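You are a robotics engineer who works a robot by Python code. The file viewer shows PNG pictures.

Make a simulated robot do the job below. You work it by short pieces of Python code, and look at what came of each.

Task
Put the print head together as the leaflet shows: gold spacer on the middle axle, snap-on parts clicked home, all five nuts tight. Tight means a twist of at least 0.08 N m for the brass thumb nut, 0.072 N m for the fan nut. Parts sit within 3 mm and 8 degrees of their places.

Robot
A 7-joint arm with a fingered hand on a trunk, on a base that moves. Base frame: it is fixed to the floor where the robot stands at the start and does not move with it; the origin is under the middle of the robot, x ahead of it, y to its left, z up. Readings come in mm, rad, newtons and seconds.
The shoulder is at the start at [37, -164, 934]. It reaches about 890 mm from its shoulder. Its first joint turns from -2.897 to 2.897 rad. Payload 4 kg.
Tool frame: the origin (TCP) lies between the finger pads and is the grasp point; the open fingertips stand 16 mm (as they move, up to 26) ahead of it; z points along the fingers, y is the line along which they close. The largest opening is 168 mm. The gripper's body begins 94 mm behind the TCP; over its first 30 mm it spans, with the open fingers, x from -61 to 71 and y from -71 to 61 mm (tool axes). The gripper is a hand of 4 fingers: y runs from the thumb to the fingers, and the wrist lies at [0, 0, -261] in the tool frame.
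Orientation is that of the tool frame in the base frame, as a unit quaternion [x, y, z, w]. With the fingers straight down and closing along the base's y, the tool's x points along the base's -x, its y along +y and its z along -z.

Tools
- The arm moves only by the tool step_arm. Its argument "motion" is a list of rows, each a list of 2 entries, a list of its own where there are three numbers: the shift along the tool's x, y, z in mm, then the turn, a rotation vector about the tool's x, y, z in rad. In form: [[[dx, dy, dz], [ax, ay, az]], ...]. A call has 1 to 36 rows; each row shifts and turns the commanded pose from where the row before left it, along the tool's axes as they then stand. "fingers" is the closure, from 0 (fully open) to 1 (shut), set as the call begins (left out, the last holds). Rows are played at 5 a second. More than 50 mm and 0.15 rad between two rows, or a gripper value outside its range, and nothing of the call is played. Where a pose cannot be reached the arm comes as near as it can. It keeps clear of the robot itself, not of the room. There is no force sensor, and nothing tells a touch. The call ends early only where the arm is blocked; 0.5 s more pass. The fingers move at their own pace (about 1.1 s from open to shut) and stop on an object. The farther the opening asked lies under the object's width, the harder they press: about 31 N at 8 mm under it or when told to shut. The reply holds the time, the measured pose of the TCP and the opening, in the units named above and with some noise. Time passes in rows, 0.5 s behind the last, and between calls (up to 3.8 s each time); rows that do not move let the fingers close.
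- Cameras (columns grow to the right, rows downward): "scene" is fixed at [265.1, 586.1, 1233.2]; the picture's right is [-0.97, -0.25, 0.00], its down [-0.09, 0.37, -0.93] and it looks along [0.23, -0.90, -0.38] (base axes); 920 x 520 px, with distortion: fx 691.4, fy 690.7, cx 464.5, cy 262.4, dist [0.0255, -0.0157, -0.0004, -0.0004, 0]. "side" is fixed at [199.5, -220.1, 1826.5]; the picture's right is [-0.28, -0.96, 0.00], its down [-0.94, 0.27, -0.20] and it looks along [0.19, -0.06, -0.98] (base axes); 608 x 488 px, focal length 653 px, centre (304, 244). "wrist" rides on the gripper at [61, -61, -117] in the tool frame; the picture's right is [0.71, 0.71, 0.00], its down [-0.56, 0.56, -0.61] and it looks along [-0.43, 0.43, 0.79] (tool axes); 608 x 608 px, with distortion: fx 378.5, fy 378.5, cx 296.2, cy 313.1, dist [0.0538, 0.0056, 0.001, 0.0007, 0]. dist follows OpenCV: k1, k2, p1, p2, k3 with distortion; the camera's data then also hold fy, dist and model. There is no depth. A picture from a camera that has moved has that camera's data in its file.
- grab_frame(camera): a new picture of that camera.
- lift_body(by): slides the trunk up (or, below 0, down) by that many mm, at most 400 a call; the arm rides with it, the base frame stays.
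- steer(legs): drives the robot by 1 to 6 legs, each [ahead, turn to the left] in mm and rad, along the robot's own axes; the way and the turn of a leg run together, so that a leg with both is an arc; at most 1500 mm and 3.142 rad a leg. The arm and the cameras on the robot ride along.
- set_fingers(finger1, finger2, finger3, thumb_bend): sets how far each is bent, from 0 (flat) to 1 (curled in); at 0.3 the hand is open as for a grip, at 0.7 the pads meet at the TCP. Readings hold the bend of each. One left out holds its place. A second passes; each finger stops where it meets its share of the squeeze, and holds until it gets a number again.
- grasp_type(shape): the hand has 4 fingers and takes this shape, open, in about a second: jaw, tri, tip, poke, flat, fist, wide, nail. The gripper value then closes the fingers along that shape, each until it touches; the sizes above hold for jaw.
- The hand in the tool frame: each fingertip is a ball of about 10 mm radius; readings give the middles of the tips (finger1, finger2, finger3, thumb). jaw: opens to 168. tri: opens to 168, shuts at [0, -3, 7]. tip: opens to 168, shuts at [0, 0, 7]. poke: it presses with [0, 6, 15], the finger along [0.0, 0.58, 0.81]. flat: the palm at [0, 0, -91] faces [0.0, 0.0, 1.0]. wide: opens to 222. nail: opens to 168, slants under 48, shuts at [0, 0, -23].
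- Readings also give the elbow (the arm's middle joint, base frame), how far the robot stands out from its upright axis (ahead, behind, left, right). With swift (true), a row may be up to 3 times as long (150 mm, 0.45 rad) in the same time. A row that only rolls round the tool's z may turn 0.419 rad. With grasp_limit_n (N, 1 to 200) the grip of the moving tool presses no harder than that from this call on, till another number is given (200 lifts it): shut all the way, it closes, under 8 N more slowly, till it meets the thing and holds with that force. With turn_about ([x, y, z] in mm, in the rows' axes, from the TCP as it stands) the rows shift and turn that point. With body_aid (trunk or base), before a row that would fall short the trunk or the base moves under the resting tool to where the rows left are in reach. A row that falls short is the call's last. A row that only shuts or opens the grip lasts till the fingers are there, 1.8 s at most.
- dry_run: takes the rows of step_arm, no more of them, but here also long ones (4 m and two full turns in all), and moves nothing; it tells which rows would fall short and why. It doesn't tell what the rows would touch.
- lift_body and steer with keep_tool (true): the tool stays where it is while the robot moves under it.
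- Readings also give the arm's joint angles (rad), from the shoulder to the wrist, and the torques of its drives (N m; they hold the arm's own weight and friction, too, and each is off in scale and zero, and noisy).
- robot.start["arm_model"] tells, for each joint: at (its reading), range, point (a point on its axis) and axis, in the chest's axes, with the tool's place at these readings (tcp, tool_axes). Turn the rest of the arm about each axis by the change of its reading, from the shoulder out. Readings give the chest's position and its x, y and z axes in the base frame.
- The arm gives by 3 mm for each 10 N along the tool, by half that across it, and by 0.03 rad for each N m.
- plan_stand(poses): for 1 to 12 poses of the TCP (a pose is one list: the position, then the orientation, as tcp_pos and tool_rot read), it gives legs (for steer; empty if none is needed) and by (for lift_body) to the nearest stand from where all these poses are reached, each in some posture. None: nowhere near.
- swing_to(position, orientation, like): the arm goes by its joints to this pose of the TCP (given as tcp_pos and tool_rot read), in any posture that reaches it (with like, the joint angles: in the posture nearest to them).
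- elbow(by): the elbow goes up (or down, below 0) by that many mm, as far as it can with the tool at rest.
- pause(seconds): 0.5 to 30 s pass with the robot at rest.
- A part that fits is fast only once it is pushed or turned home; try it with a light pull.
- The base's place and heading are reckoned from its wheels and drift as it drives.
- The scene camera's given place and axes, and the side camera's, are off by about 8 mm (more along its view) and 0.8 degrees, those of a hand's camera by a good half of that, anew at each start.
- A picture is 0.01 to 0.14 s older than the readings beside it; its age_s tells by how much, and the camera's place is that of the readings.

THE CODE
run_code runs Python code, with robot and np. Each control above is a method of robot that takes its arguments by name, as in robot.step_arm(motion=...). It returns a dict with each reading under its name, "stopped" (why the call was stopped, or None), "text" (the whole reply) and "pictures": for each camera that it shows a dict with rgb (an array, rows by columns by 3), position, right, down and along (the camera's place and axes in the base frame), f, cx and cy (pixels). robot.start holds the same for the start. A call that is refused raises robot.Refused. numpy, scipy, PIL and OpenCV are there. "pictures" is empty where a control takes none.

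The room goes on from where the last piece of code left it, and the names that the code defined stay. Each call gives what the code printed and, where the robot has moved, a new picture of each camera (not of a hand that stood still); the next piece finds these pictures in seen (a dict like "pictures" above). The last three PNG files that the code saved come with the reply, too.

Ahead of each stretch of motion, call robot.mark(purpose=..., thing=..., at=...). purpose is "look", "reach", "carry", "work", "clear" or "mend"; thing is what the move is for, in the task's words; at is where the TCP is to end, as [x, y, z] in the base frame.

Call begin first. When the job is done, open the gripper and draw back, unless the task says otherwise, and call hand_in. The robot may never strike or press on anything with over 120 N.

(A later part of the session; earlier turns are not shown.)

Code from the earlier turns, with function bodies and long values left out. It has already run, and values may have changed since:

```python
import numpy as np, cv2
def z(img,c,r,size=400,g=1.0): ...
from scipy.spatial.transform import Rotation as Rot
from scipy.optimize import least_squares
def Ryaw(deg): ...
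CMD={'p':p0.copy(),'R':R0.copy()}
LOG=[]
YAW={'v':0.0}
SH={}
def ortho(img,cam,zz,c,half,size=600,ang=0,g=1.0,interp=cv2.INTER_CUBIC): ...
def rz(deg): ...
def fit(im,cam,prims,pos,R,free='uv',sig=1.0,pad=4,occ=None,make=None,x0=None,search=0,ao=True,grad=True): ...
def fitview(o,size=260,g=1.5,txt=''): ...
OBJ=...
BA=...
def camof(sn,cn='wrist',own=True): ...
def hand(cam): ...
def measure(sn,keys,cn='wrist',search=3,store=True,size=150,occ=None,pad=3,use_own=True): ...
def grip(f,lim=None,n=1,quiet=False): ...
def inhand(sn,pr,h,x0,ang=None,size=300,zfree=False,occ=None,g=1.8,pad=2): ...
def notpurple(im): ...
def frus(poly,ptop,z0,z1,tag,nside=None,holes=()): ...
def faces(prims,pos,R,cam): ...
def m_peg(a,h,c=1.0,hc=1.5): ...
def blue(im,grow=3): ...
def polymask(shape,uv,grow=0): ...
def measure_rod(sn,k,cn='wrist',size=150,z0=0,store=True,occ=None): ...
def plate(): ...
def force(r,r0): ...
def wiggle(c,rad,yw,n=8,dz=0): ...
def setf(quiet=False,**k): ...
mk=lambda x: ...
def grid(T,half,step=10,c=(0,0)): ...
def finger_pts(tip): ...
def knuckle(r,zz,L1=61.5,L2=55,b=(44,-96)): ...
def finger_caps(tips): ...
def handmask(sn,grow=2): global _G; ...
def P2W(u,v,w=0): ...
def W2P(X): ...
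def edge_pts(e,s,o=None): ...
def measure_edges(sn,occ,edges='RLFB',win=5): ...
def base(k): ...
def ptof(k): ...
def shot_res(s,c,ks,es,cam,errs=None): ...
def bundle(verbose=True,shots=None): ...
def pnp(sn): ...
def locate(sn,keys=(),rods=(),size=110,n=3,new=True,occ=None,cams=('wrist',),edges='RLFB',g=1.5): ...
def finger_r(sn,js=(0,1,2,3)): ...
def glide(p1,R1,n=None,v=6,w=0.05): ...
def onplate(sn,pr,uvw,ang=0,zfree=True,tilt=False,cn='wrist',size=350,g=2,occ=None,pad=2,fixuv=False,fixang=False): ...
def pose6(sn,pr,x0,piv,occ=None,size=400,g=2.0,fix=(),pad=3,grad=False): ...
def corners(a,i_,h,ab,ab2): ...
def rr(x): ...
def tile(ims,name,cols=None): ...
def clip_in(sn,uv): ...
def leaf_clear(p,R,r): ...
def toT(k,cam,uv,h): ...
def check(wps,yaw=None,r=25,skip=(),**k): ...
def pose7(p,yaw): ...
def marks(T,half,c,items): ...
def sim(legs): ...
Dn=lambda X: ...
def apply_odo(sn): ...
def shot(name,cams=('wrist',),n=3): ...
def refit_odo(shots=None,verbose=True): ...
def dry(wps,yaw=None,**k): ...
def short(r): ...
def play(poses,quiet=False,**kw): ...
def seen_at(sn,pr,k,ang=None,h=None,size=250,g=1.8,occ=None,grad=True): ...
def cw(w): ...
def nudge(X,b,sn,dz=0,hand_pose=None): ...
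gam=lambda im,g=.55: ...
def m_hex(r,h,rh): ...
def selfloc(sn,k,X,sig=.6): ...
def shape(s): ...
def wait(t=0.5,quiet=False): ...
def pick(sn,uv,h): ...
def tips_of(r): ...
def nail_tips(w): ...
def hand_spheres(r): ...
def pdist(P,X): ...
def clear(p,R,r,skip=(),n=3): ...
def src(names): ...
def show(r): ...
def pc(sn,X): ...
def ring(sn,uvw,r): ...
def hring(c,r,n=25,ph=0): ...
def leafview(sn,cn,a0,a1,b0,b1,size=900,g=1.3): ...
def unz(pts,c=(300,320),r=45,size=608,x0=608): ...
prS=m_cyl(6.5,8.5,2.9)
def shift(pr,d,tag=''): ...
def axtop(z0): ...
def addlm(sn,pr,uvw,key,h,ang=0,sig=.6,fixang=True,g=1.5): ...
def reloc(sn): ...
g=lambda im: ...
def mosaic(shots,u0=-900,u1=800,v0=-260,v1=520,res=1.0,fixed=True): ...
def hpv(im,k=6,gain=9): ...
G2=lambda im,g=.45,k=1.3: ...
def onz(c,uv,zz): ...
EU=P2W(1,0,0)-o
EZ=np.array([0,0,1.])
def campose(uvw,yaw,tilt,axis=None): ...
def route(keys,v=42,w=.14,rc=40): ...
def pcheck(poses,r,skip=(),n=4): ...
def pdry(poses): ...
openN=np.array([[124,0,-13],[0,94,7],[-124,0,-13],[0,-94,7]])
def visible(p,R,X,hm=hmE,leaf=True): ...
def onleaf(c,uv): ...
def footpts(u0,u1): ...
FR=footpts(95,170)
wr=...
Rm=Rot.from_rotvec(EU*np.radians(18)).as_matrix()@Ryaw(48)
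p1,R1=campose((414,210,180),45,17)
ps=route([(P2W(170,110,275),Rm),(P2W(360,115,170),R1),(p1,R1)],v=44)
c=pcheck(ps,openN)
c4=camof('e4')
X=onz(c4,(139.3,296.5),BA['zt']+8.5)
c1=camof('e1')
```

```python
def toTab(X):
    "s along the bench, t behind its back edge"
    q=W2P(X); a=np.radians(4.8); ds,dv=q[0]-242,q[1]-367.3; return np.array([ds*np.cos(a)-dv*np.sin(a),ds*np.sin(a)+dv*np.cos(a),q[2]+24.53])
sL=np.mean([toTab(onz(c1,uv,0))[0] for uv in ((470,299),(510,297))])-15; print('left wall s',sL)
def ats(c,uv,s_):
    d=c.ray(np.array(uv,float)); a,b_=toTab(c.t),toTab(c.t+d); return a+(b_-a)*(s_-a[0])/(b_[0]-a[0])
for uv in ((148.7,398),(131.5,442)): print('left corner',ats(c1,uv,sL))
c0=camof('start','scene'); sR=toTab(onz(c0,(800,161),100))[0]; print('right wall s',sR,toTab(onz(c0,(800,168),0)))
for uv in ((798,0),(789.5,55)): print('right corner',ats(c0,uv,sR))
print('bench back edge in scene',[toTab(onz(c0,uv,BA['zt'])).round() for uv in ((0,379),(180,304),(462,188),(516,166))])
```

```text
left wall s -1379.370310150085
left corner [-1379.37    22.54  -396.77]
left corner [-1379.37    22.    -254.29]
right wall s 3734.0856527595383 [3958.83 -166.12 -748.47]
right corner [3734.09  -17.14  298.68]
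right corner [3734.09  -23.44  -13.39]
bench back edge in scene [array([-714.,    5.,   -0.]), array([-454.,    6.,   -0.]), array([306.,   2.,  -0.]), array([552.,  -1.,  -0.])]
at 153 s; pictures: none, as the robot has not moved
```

```python
G2P=np.array([X[0],X[1],BA['zt']]) if False else onz(c4,(139.3,296.5),BA['zt']+8.5)*[1,1,0]+[0,0,BA['zt']]
print(G2P)
robot.mark(purpose='reach',thing='grey spacer',at=[float(G2P[0]),float(G2P[1]),float(G2P[2]+22)])
r=shape('poke')
s=shot('e5',('wrist','scene'),4)
tile([G2(s['wrist']['f32'],.7),z(s['scene'],(478,150),70,608,1.6)],'a.png')
print(finger_caps(np.array(r['fingertips'])))
```

```text
[ 753.41 -662.99  748.47]
t 154.7 stopped None tcp [ 615.7 -732.1  834. ] d [-2.  -3.2 -2. ] w 0.0 bend [0.73, 0.72, 0.73, 0.7] 
   tips [[20.5, -0.7, -23.4], [-0.8, 20.4, -21.5], [-19.8, 0.3, -24.6], [0.1, 0.8, 6.8]] tq [0.63, -0.04, -18.64, -6.59, -0.07, -0.51, -0.02]
[(array([ 45.,   0., -96.]), array([ 72.45,   0.  , -41.47]), 13.0), (array([ 72.45,   0.  , -41.47]), array([ 72.45,   0.  , -41.47]), 14.5), (array([ 72.45,   0.  , -41.47]), array([ 37.83,   0.  , -28.37]), 11.0), (array([ 37.25,   0.  , -27.  ]), array([ 22.89,   0.  , -22.01]), 12.0), (array([  0.,  45., -96.]), array([  0.  ,  71.78, -41.13]), 13.0), (array([  0.  ,  71.78, -41.13]), array([  0.  ,  71.78, -41.13]), 14.5), (array([  0.  ,  71.78, -41.13]), array([  0.  ,  37.57, -26.99]), 11.0), (array([  0.  ,  37.03, -25.61]), array([  0.  ,  22.83, -20.18]), 12.0), (array([-45.,   0., -96.]), array([-72.19,   0.  , -41.34]), 13.0), (array([-72.19,   0.  , -41.34]), array([-72.19,   0.  , -41.34]), 14.5), (array([-72.19,   0.  , -41.34]), array([-37.25,   0.  , -29.13]), 11.0), (array([-36.63,   0.  , -27.77]), array([-22.15,   0.  , -23.15]), 12.0), (array([  0.,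 -45., -96.]), array([  0.  , -34.7 , -35.21]), 13.0), (array([  0.  , -34.7 , -35.21]), array([  0.  , -34.7 , -35.21]), 14.5), (array([  0.  , -34.7 , -35.21]), array([  0.  , -11.58,  -6.3 ]), 11.0), (array([  0.  , -11.78,  -4.83]), array([ 0.  , -1.97,  6.78]), 12.0)]
at 155 s; pictures: scene, wrist, side, a.png
```

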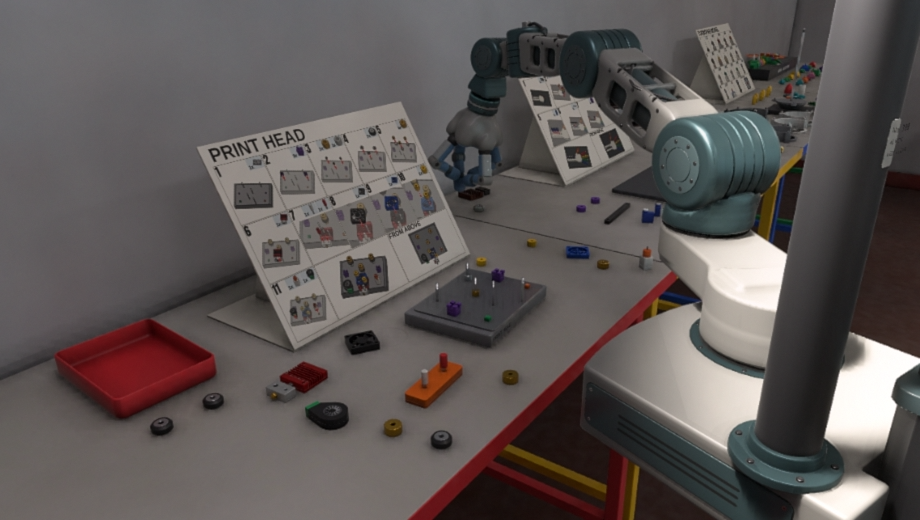

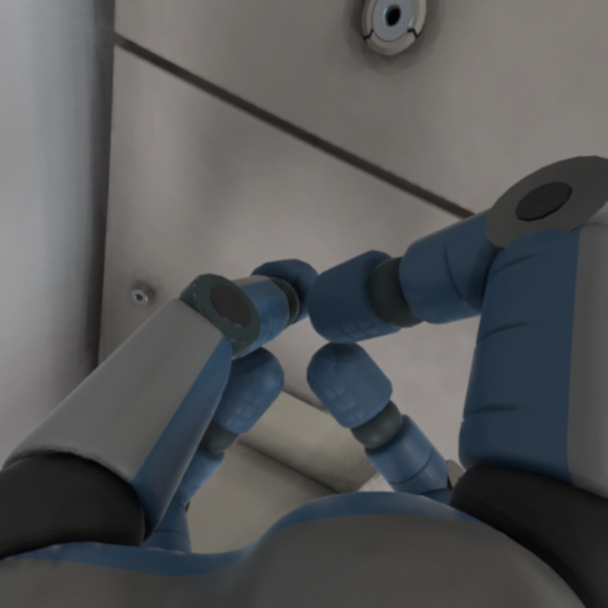

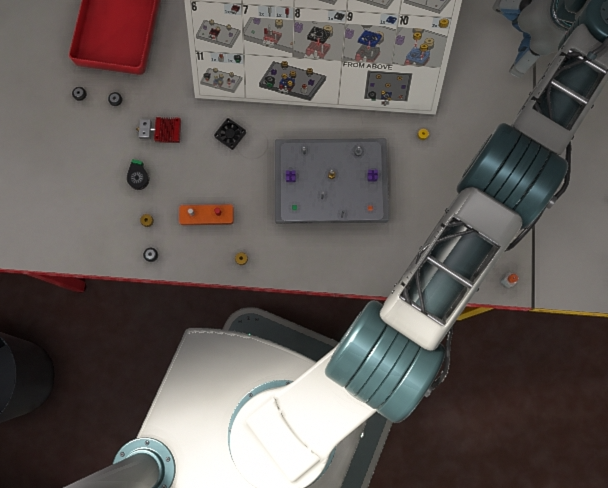

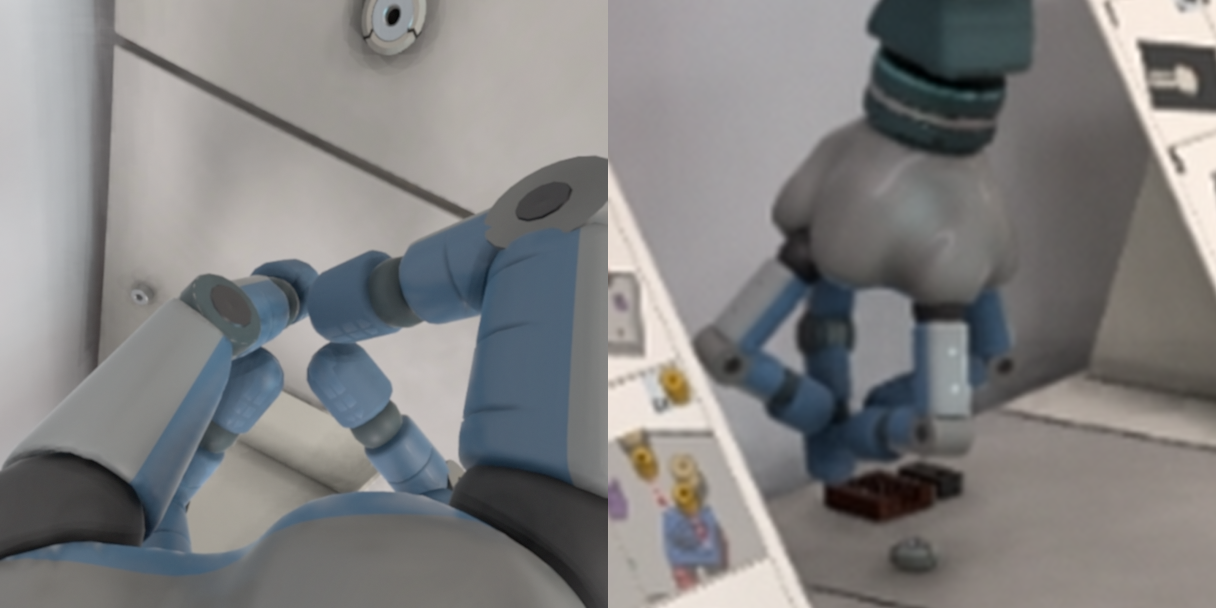

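```python
pk=np.array(r['fingertips']); TT=np.array([0,-1,6.8]); RT=11.3
def Rtilt(yaw,th,az): return Rot.from_rotvec(rz(az)@EU*np.radians(th)).as_matrix()@Ryaw(yaw)
def hclear(p_,R_,tips):
    S=hand_spheres(tips); Xs=S[:,:3]@R_.T+p_; tt=np.array([toTab(x) for x in Xs]); far=np.linalg.norm(S[:,:3]-TT,axis=1)>28
    return 'edge %.0f leaf %.0f table %.0f'%((-tt[:,1]-S[:,3]).min(),leaf_clear(p_,R_,tips)[0],(tt[:,2]-S[:,3])[far].min())
END=P2W(283,172,-24.53)
for yaw,th,az in ((45,35,18),(45,32,18),(45,32,25),(45,35,25),(40,35,15),(45,38,20)):
    R_=Rtilt(yaw,th,az); out=[]
    for a in (0,.3,.6,.8,1):
        c=G2P+(END-G2P)*a+[0,0,8.5+RT]; p_=c-R_@TT; out.append(hclear(p_,R_,pk))
        if a==0: wr=p_-261*R_[:,2]
    print(yaw,th,az,'wrist r %.0f z %.0f'%(np.hypot(wr[0]-119,wr[1]+163),wr[2]),out)
```

```text
45 35 18 wrist r 697 z 987 ['edge 16 leaf 22 table 15', 'edge 63 leaf 30 table 15', 'edge 111 leaf 33 table 15', 'edge 142 leaf 28 table 15', 'edge 174 leaf 27 table 15']
45 32 18 wrist r 705 z 995 ['edge 14 leaf 16 table 19', 'edge 61 leaf 30 table 19', 'edge 108 leaf 30 table 19', 'edge 140 leaf 29 table 19', 'edge 171 leaf 26 table 19']
45 32 25 wrist r 719 z 995 ['edge 12 leaf 27 table 16', 'edge 59 leaf 37 table 16', 'edge 107 leaf 35 table 16', 'edge 138 leaf 33 table 16', 'edge 169 leaf 30 table 16']
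45 35 25 wrist r 712 z 987 ['edge 14 leaf 34 table 12', 'edge 61 leaf 37 table 12', 'edge 109 leaf 36 table 12', 'edge 140 leaf 32 table 12', 'edge 172 leaf 32 table 12']
40 35 15 wrist r 691 z 987 ['edge 18 leaf 17 table 14', 'edge 65 leaf 25 table 14', 'edge 112 leaf 30 table 14', 'edge 144 leaf 31 table 14', 'edge 175 leaf 29 table 14']
45 38 20 wrist r 694 z 979 ['edge 18 leaf 32 table 11', 'edge 65 leaf 31 table 11', 'edge 112 leaf 35 table 11', 'edge 144 leaf 29 table 11', 'edge 175 leaf 29 table 11']
at 155 s; pictures: none, as the robot has not moved
```

```python
RP=Rtilt(45,36,20); OFFP=np.array([-1.0,-0.5,-3.0])
pA=G2P+[0,0,8.5+RT+8]-RP@TT-OFFP
ps=route([(P2W(300,310,35),RP),(pA+EU*15+[0,0,6],RP),(pA,RP)],v=30,rc=25); c=pcheck(ps,pk); print(len(ps),c)
if c[0][0]>5 and dict((b_,a) for a,b_ in c)['leaflet']>18:
    t=pdry(ps); print(t)
    if 'every row' in t:
        r=play(ps); print(r['joint angles'])
        s=shot('e6',('wrist','scene'),4)
        OBJ['gs2']=['gsp',0]; BA['xy']['gs2']=G2P[:2].copy(); print(base('gs2'))
        X,_,v=seen_at('e6',prS,'gs2',occ=blue(s['wrist'],1))
        p,R=hand(camof('e6')); print('tip over top',p+R@TT-X-[0,0,8.5+RT])
        tile([G2(s['wrist']['f32'],.7),v,z(s['wrist'],(290,270),50,608,2.2)],'a.png')
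```

```text
8 [(9.7, 'wall'), (28.0, 'leaflet'), (127.1, 'yn2'), (157.9, 'yn1')]
would fall short: row 3, 4 (row 3: the arm can't take that pose from this posture; short by 29.0 mm and 0.105 rad; another posture of the arm reaches the last pose; with body_aid the robot looks for a place from which the rows are in reach)
at 155 s; pictures: scene, wrist, side
```

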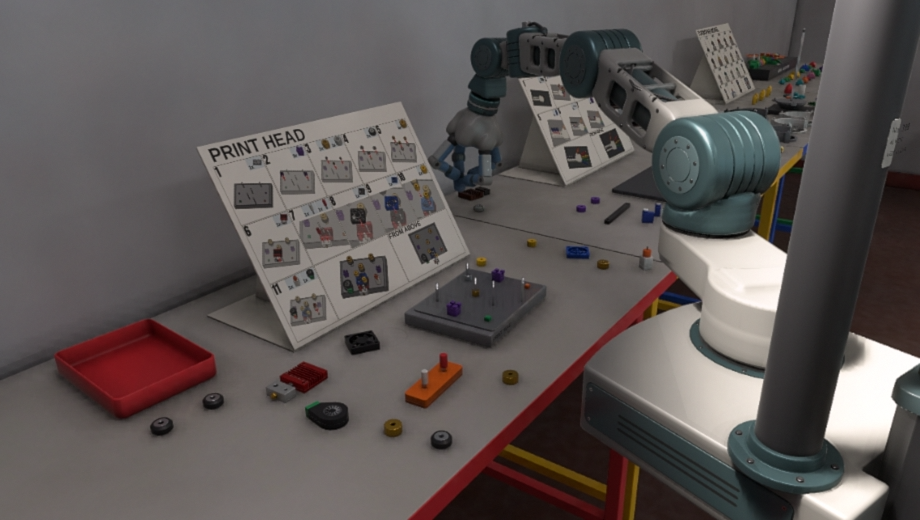

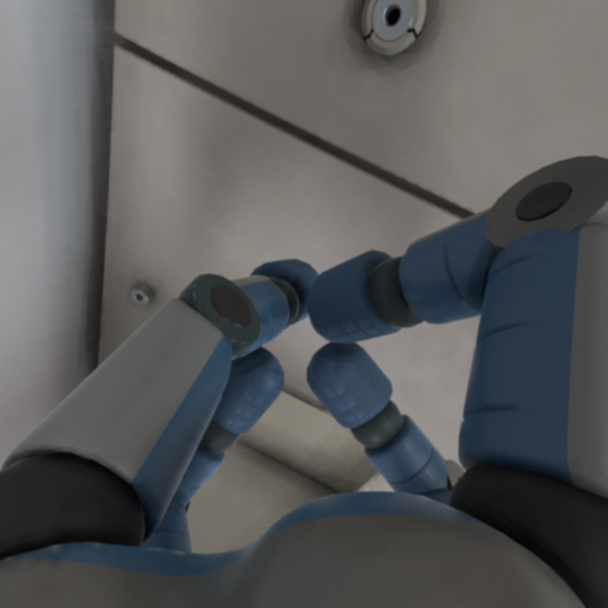

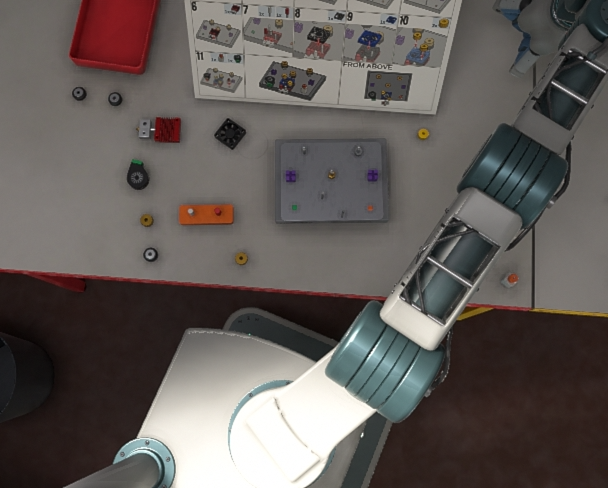

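```python
def wr_r(ps): return [int(np.hypot(*(q[0]-261*q[1][:,2]-[119,-163,0])[:2])) for q in ps]
ps=route([(P2W(268,272,22),RP),(pA,RP)],v=26,rc=25); c=pcheck(ps,pk); print(len(ps),c,wr_r(ps))
def fin6(sn):
    s=shot(sn,('wrist','scene'),4)
    OBJ['gs2']=['gsp',0]; BA['xy'].setdefault('gs2',G2P[:2].copy())
    X,_,v=seen_at(sn,prS,'gs2',occ=blue(s['wrist'],1))
    p,R=hand(camof(sn)); print('tip over top',p+R@TT-X-[0,0,8.5+RT],'off',p-CMD['p'])
    tile([G2(s['wrist']['f32'],.7),v,z(s['wrist'],(290,270),50,608,2.2)],'a.png'); return X
if c[0][0]>5 and dict((b_,a) for a,b_ in c)['leaflet']>18:
    t=pdry(ps); print(t)
    if 'every row' in t:
        r=play(ps); print(r['joint angles']); X=fin6('e6')
```

```text
8 [(10.4, 'wall'), (28.0, 'leaflet'), (125.3, 'yn2'), (126.2, 'yn1')] [688, 683, 678, 674, 678, 688, 695, 699]
every row is in reach
t 156.8 stopped None tcp [ 747.3 -662.1  781.4] d [-2.5 -0.  -3. ] w 0.0 bend [0.73, 0.73, 0.73, 0.7] 
   tips [[21.1, 0.1, -25.7], [-0.1, 21.0, -25.9], [-19.8, -0.4, -27.6], [0.0, -0.3, 7.0]] tq [1.36, -0.27, -19.64, -6.54, -0.27, -0.93, -0.07]
[0.26, -0.073, 1.374, 0.459, -0.717, 0.77, -2.576]
e6 gs2 at [ 756.   -661.74  748.47] moved [2.59 1.25] yaw None in hand [12.31  8.03 31.03] rms 4.3
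tip over top [-1.86  1.03  8.75] off [-0.25  1.79 -2.22]
at 157 s; pictures: scene, wrist, side, a.png
```

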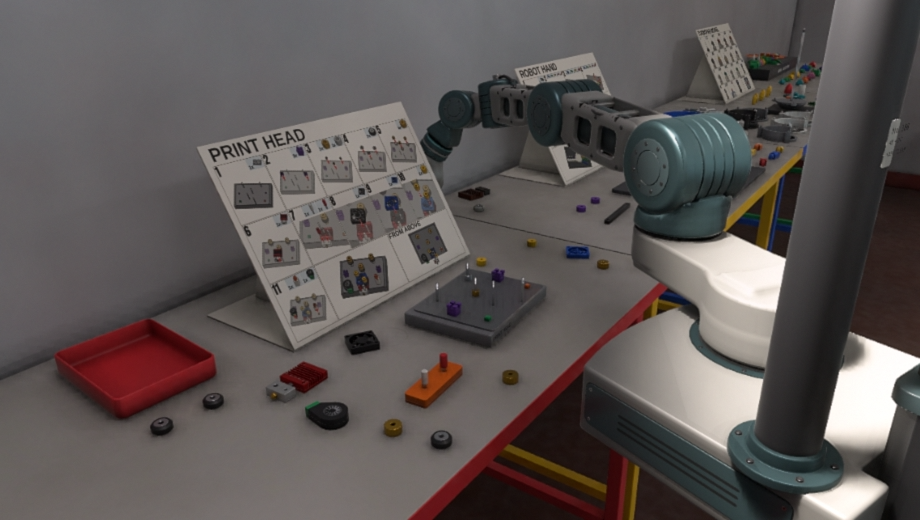

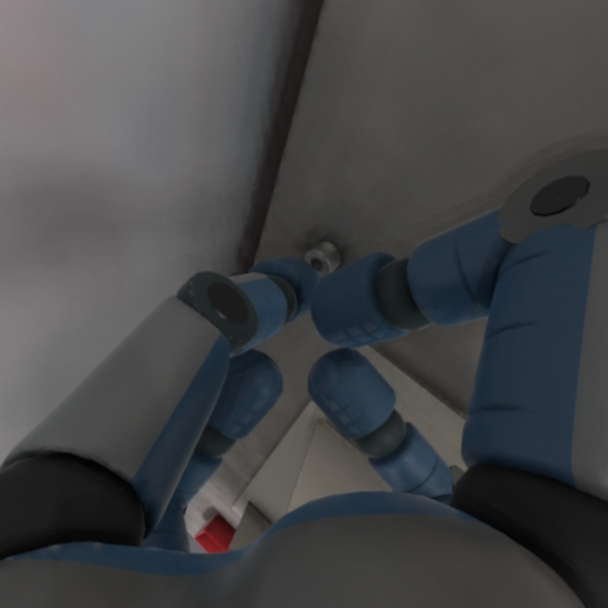

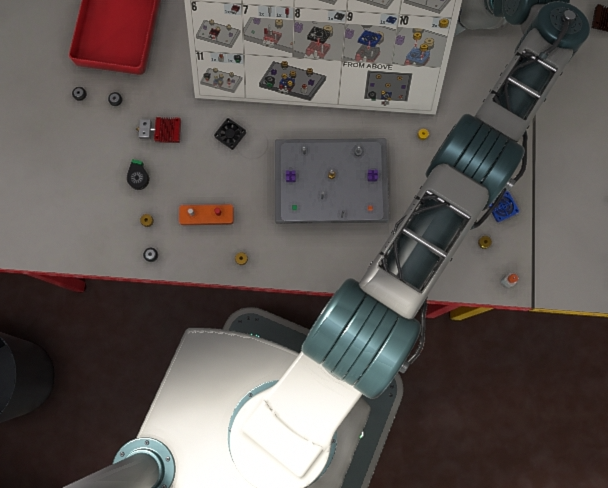

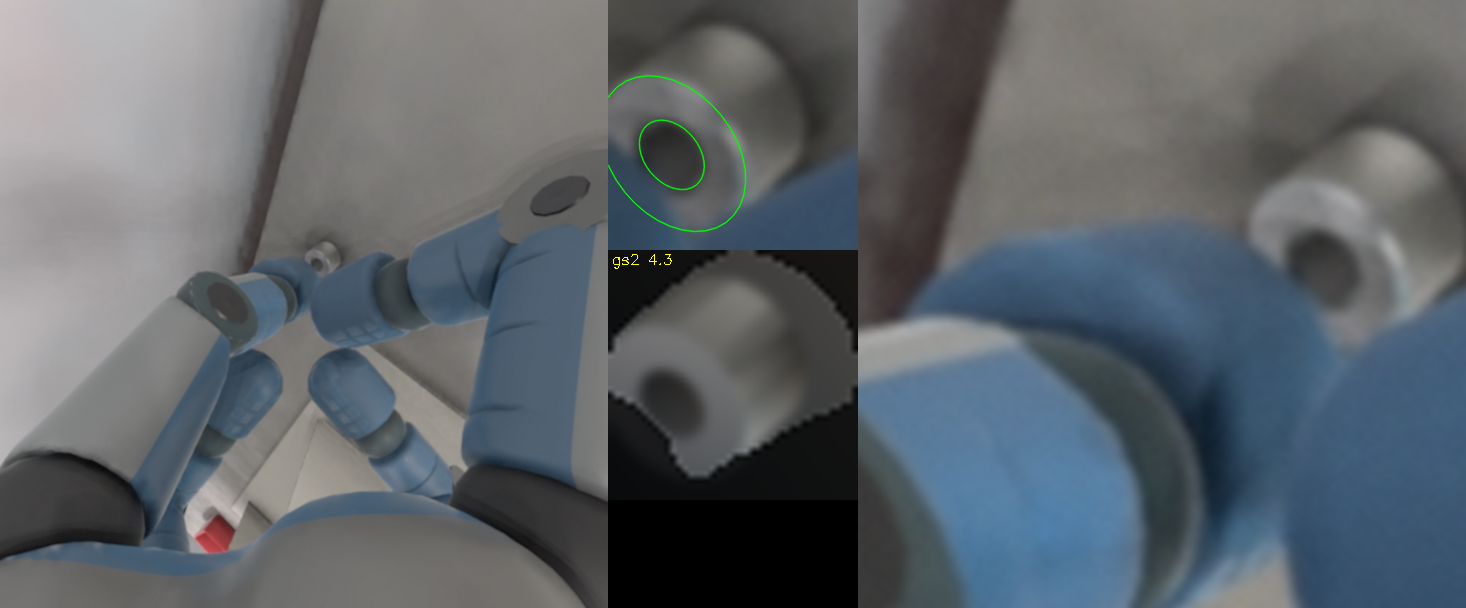

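```python
BA['xy']['gs2']=X[:2].copy(); r0=LOG[-1]['r']
dirD=(END-X); dirD/=np.linalg.norm(dirD); print(dirD)
d=np.array([1.86,-1.03,-6.75])-dirD*0.8
r=play(glide(CMD['p']+d,RP,n=3)); print(force(r,r0)); X=fin6('e7')
```

```text
[-1.   -0.05  0.  ]
t 158.0 stopped None tcp [ 750.2 -665.2  776.4] d [-2.3 -2.1 -1.2] w 0.0 bend [0.73, 0.73, 0.73, 0.7] 
   tips [[21.1, 0.1, -25.7], [-0.1, 21.0, -25.9], [-19.8, -0.4, -27.6], [0.0, -0.3, 7.0]] tq [0.56, -0.02, -19.36, -6.25, -0.35, -0.94, -0.05]
[-0.58 -0.15  0.65]
e7 gs2 at [ 756.99 -662.31  748.47] moved [ 0.99 -0.58] yaw None in hand [ 8.64  7.14 25.77] rms 3.9
tip over top [-1.46 -0.56  2.52] off [-1.52  0.65 -1.71]
at 158 s; pictures: scene, wrist, side, a.png
```

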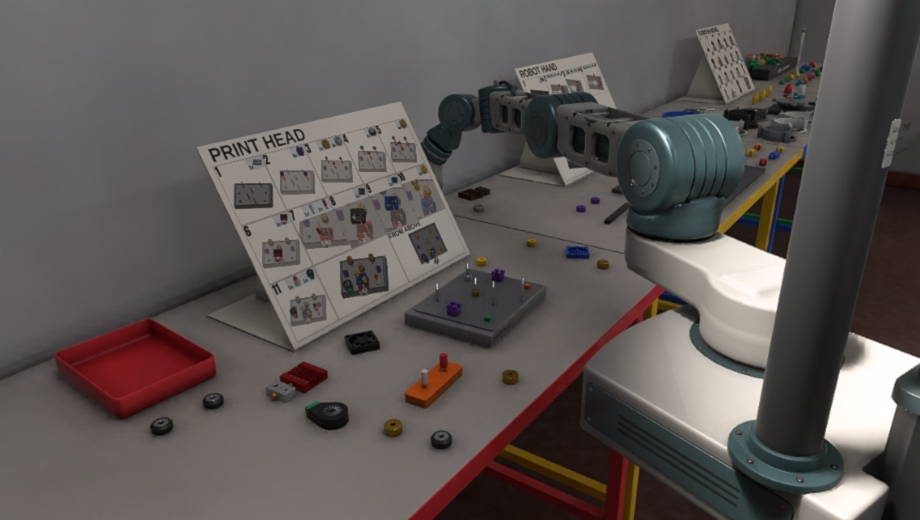

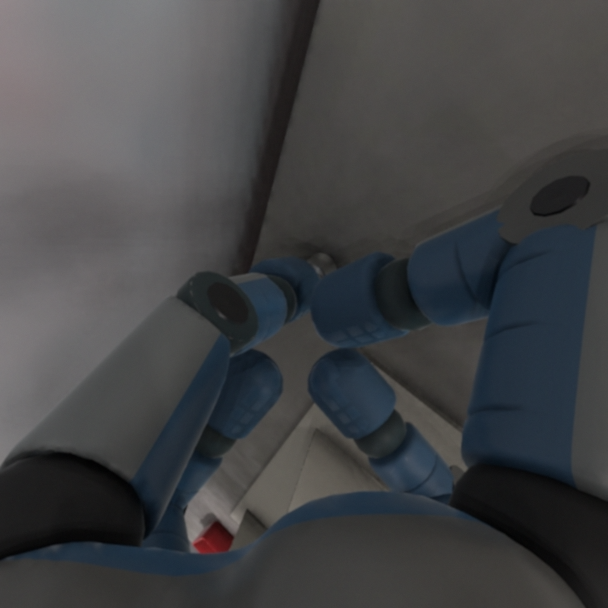

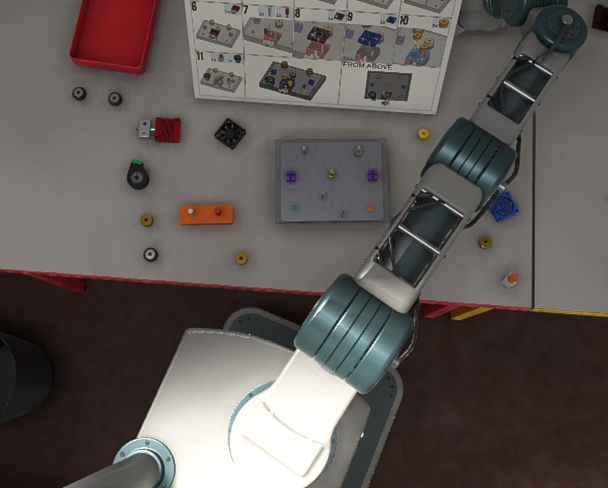

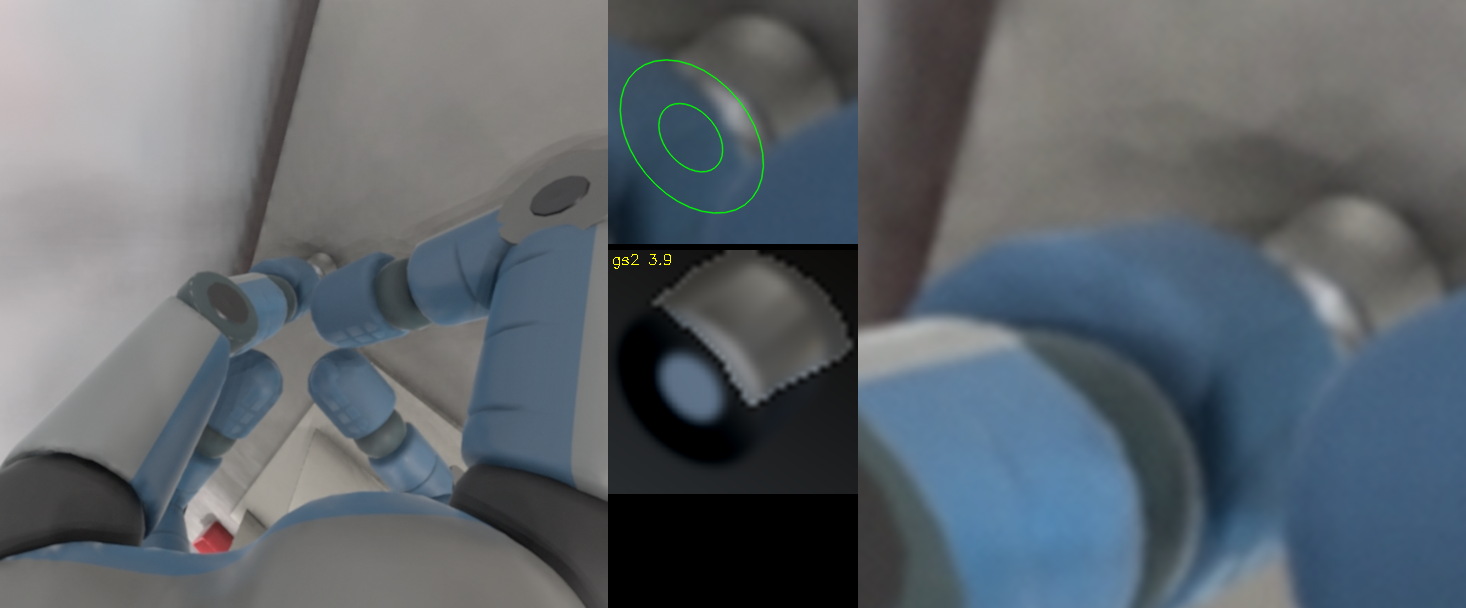

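```python
BA['xy']['gs2']=X[:2].copy(); r0=LOG[-1]['r']; c0=CMD['p'].copy()
r=play([(c0+[2.0,.5,-.5],RP),(c0+[2.2,.5,-2.2],RP),(c0+[2.2,.5,-4.2],RP)]); print(force(r,r0)); X=fin6('e8')
```

```text
t 158.7 stopped None tcp [ 750.4 -663.7  774.7] d [-4.3 -1.1  1.3] w 0.0 bend [0.73, 0.73, 0.73, 0.7] 
   tips [[21.1, 0.1, -25.7], [-0.1, 21.0, -25.9], [-19.8, -0.4, -27.6], [0.0, -0.3, 7.0]] tq [0.42, 0.02, -17.21, -5.13, -0.12, -0.48, -0.07]
[-0.6   0.36  3.7 ]
e8 gs2 at [ 756.24 -662.18  748.47] moved [-0.75  0.13] yaw None in hand [ 9.16  6.79 23.83] rms 3.4
tip over top [-0.3   0.18  1.04] off [-3.32  1.03  0.99]
at 159 s; pictures: scene, wrist, side, a.png
```

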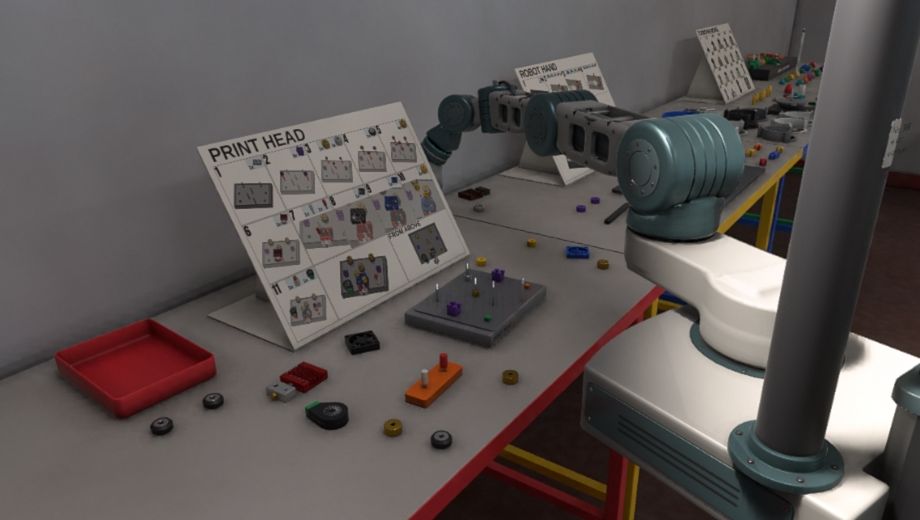

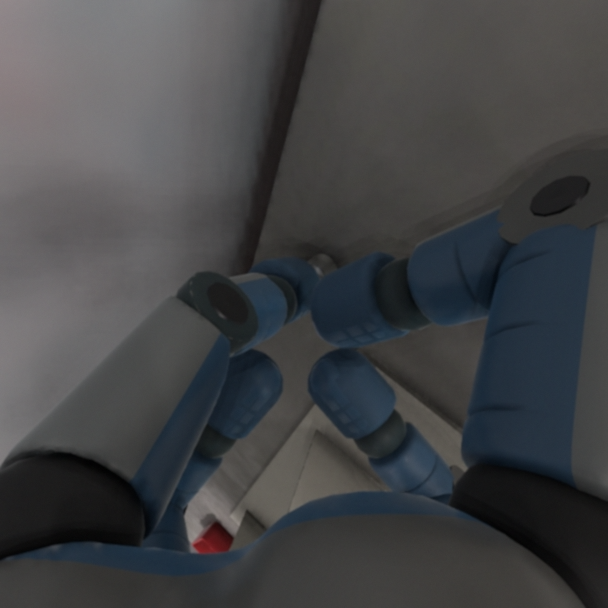

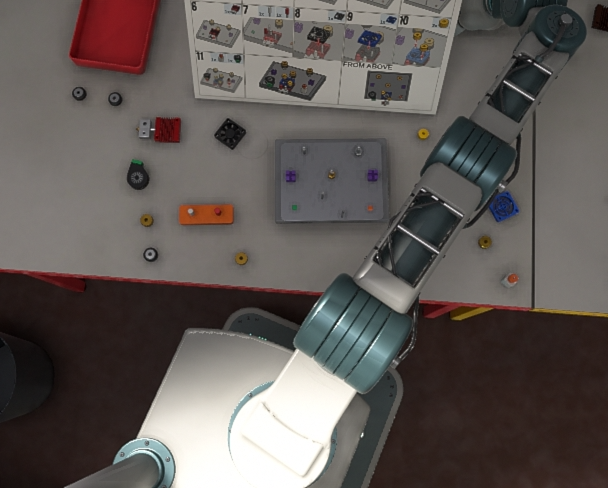

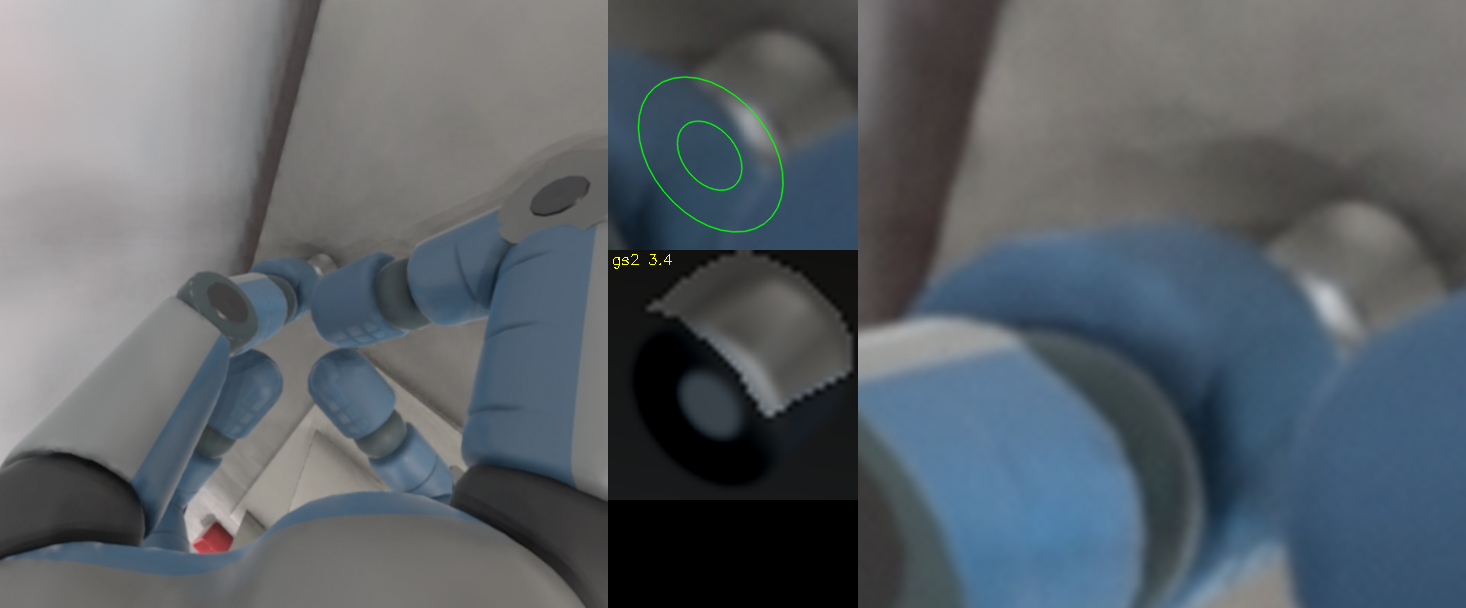

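```python
robot.mark(purpose='carry',thing='grey spacer',at=[float(v) for v in END+[0,0,26]])
c0=CMD['p'].copy()
r=play([(c0+dirD*a,RP) for a in (2,5,9,13,16)]); print(force(r,r0))
s=shot('e9',('wrist',),4)
tile([z(SH[k]['wrist'],(305,265),40,600,2.6) for k in ('e8','e9')],'a.png')
```

```text
t 160.2 stopped None tcp [ 733.6 -664.7  774.5] d [-5.1 -1.4  1.1] w 0.0 bend [0.73, 0.73, 0.73, 0.7] 
   tips [[21.1, 0.1, -25.7], [-0.1, 21.0, -25.9], [-19.8, -0.4, -27.6], [0.1, -0.3, 5.8]] tq [0.97, -0.02, -18.83, -6.59, -0.65, -0.75, 0.01]
[0.23 0.13 0.37]
at 160 s; pictures: scene, wrist, side, a.png
```

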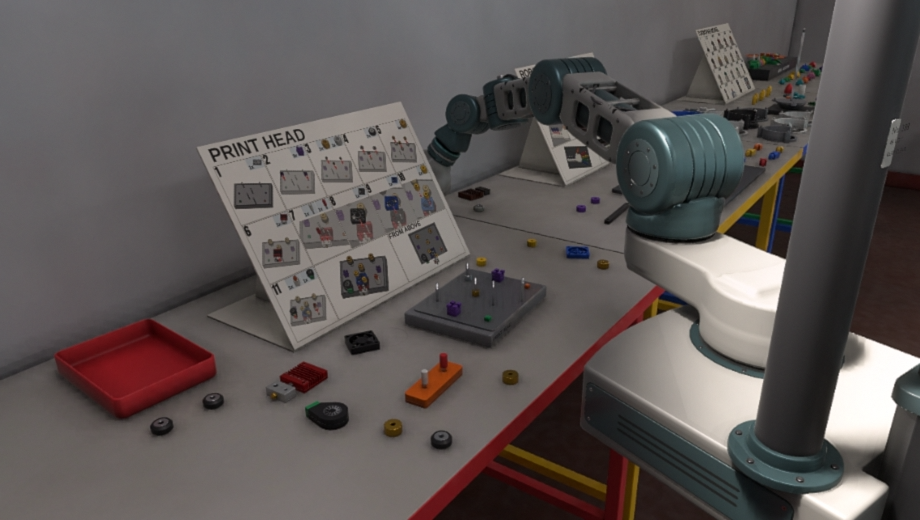

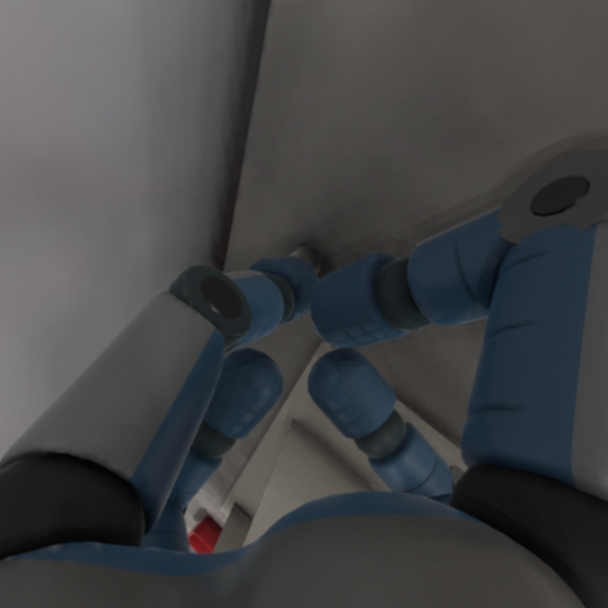

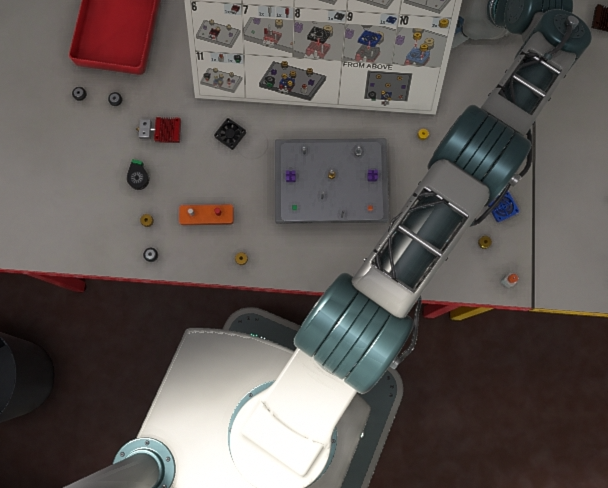

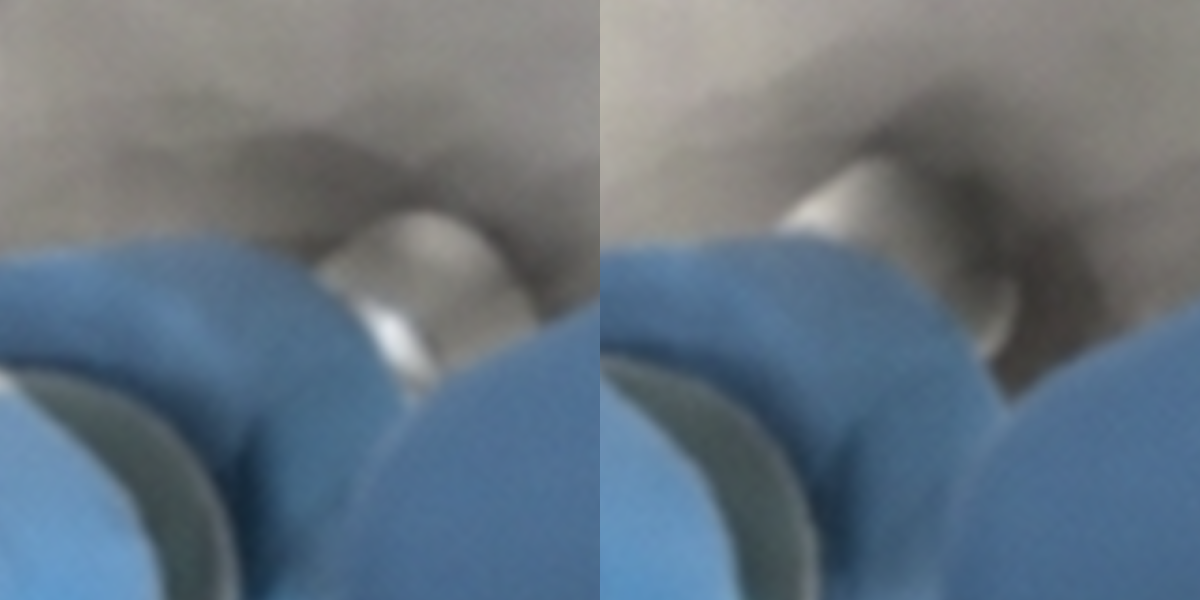

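```python
s=shot('e9',('wrist',),12)
c9=camof('e9'); p,R=hand(c9); tipW=p+R@np.array([0,-1,5.8]); print('tip',tipW-[0,0,BA['zt']],'view',(tipW-c9.t)/np.linalg.norm(tipW-c9.t))
def tipped(x):
    "x: pivot x,y, lean, azimuth of the lean"
    a=np.radians(x[3]); dv=np.array([np.cos(a),np.sin(a),0]); Rr=Rot.from_rotvec(np.cross(EZ,dv)*np.radians(x[2])).as_matrix()
    return prS,np.array([x[0],x[1],BA['zt']])-Rr@(dv*6.5),Rr
V=[]; occ=blue(s['wrist'],1)
for lean,az in ((0,180),(20,180),(40,180),(60,180),(30,140),(30,220)):
    x0=np.array([tipW[0]+5+6.5*np.cos(np.radians(az)),tipW[1]+6.5*np.sin(np.radians(az)),lean,az])
    # start on the picture's blob
    def e_(xy): q=tipped([*xy,lean,az]); return c9.proj(q[1]+q[2]@[0,0,4.2])-[301,265]
    x0[:2]=least_squares(e_,x0[:2]).x
    o=fit(s['wrist'],c9,*tipped(x0),make=tipped,x0=(x0,[.15,.15,1.5,3]),occ=occ,pad=3,ao=False); print(o['x'],o['rms']); V.append(fitview(o,280,2.5,'%d'%o['x'][2]))
tile(V,'a.png'); tile([z(s['wrist'],(303,262),25,700,3)],'b.png')
```

```text
tip [ 738.02 -663.38   19.47] view [ 0.48  0.61 -0.63]
[ 738.06 -664.97    0.5   175.19] 1.6818718833336384
[ 738.56 -668.74    3.24  207.45] 1.608579316253134
[ 738.86 -668.43   36.99  200.01] 2.844400749400529
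[ 740.12 -668.52   57.87  175.87] 2.664074308777991
[ 738.23 -666.04   26.19  175.11] 2.6379477742727273
[ 738.77 -668.87    5.9   209.2 ] 1.601413008850534
at 160 s; pictures: a.png, b.png
```

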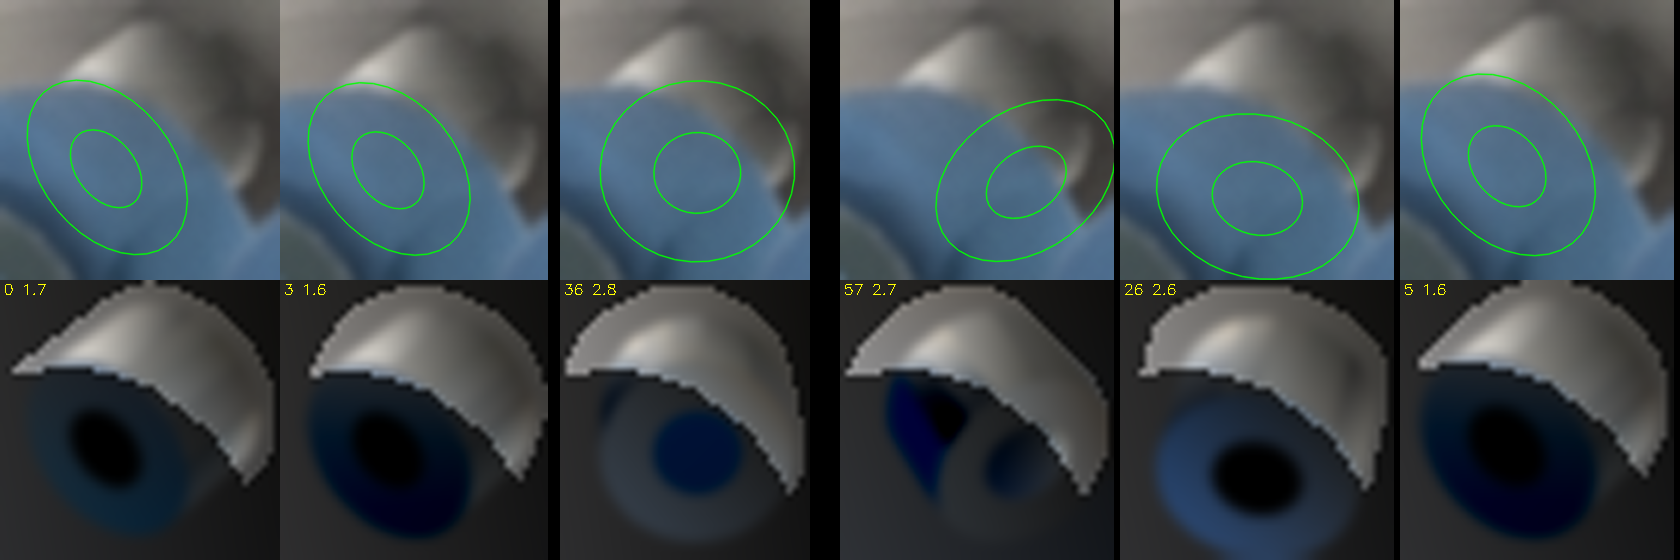

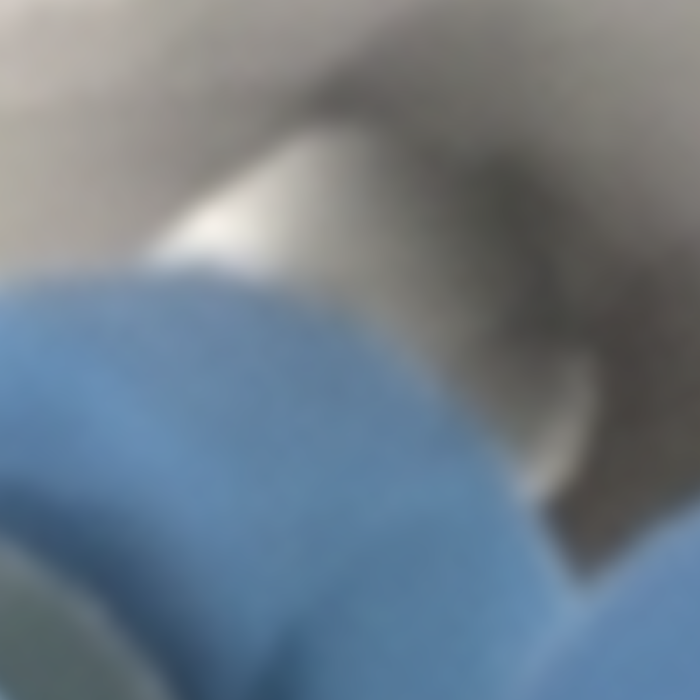

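```python
BA['xy']['gs2']=np.array([744.6,-665.3]); c0=CMD['p'].copy()
robot.mark(purpose='mend',thing='grey spacer',at=[float(v) for v in c0+[8,-2,0]])
r=play([(c0+[0,0,3],RP),(c0+[2,-.5,6],RP),(c0+[5,-1.2,6.5],RP),(c0+[7,-1.5,6.5],RP)]); X=fin6('e10')
```

```text
t 161.3 stopped None tcp [ 741.3 -667.5  780.6] d [-4.4 -2.7  0.7] w 0.0 bend [0.73, 0.73, 0.73, 0.7] 
   tips [[21.1, 0.1, -25.7], [-0.1, 21.0, -25.9], [-19.8, -0.4, -27.6], [0.1, -0.3, 5.8]] tq [0.38, -0.09, -18.96, -6.68, -0.56, -0.85, -0.01]
e10 gs2 at [ 747.07 -665.34  748.47] moved [ 2.47 -0.04] yaw None in hand [12.2   9.04 27.26] rms 3.3
tip over top [0.85 0.49 6.03] off [-2.34  0.43 -0.5 ]
at 161 s; pictures: scene, wrist, side, a.png
```

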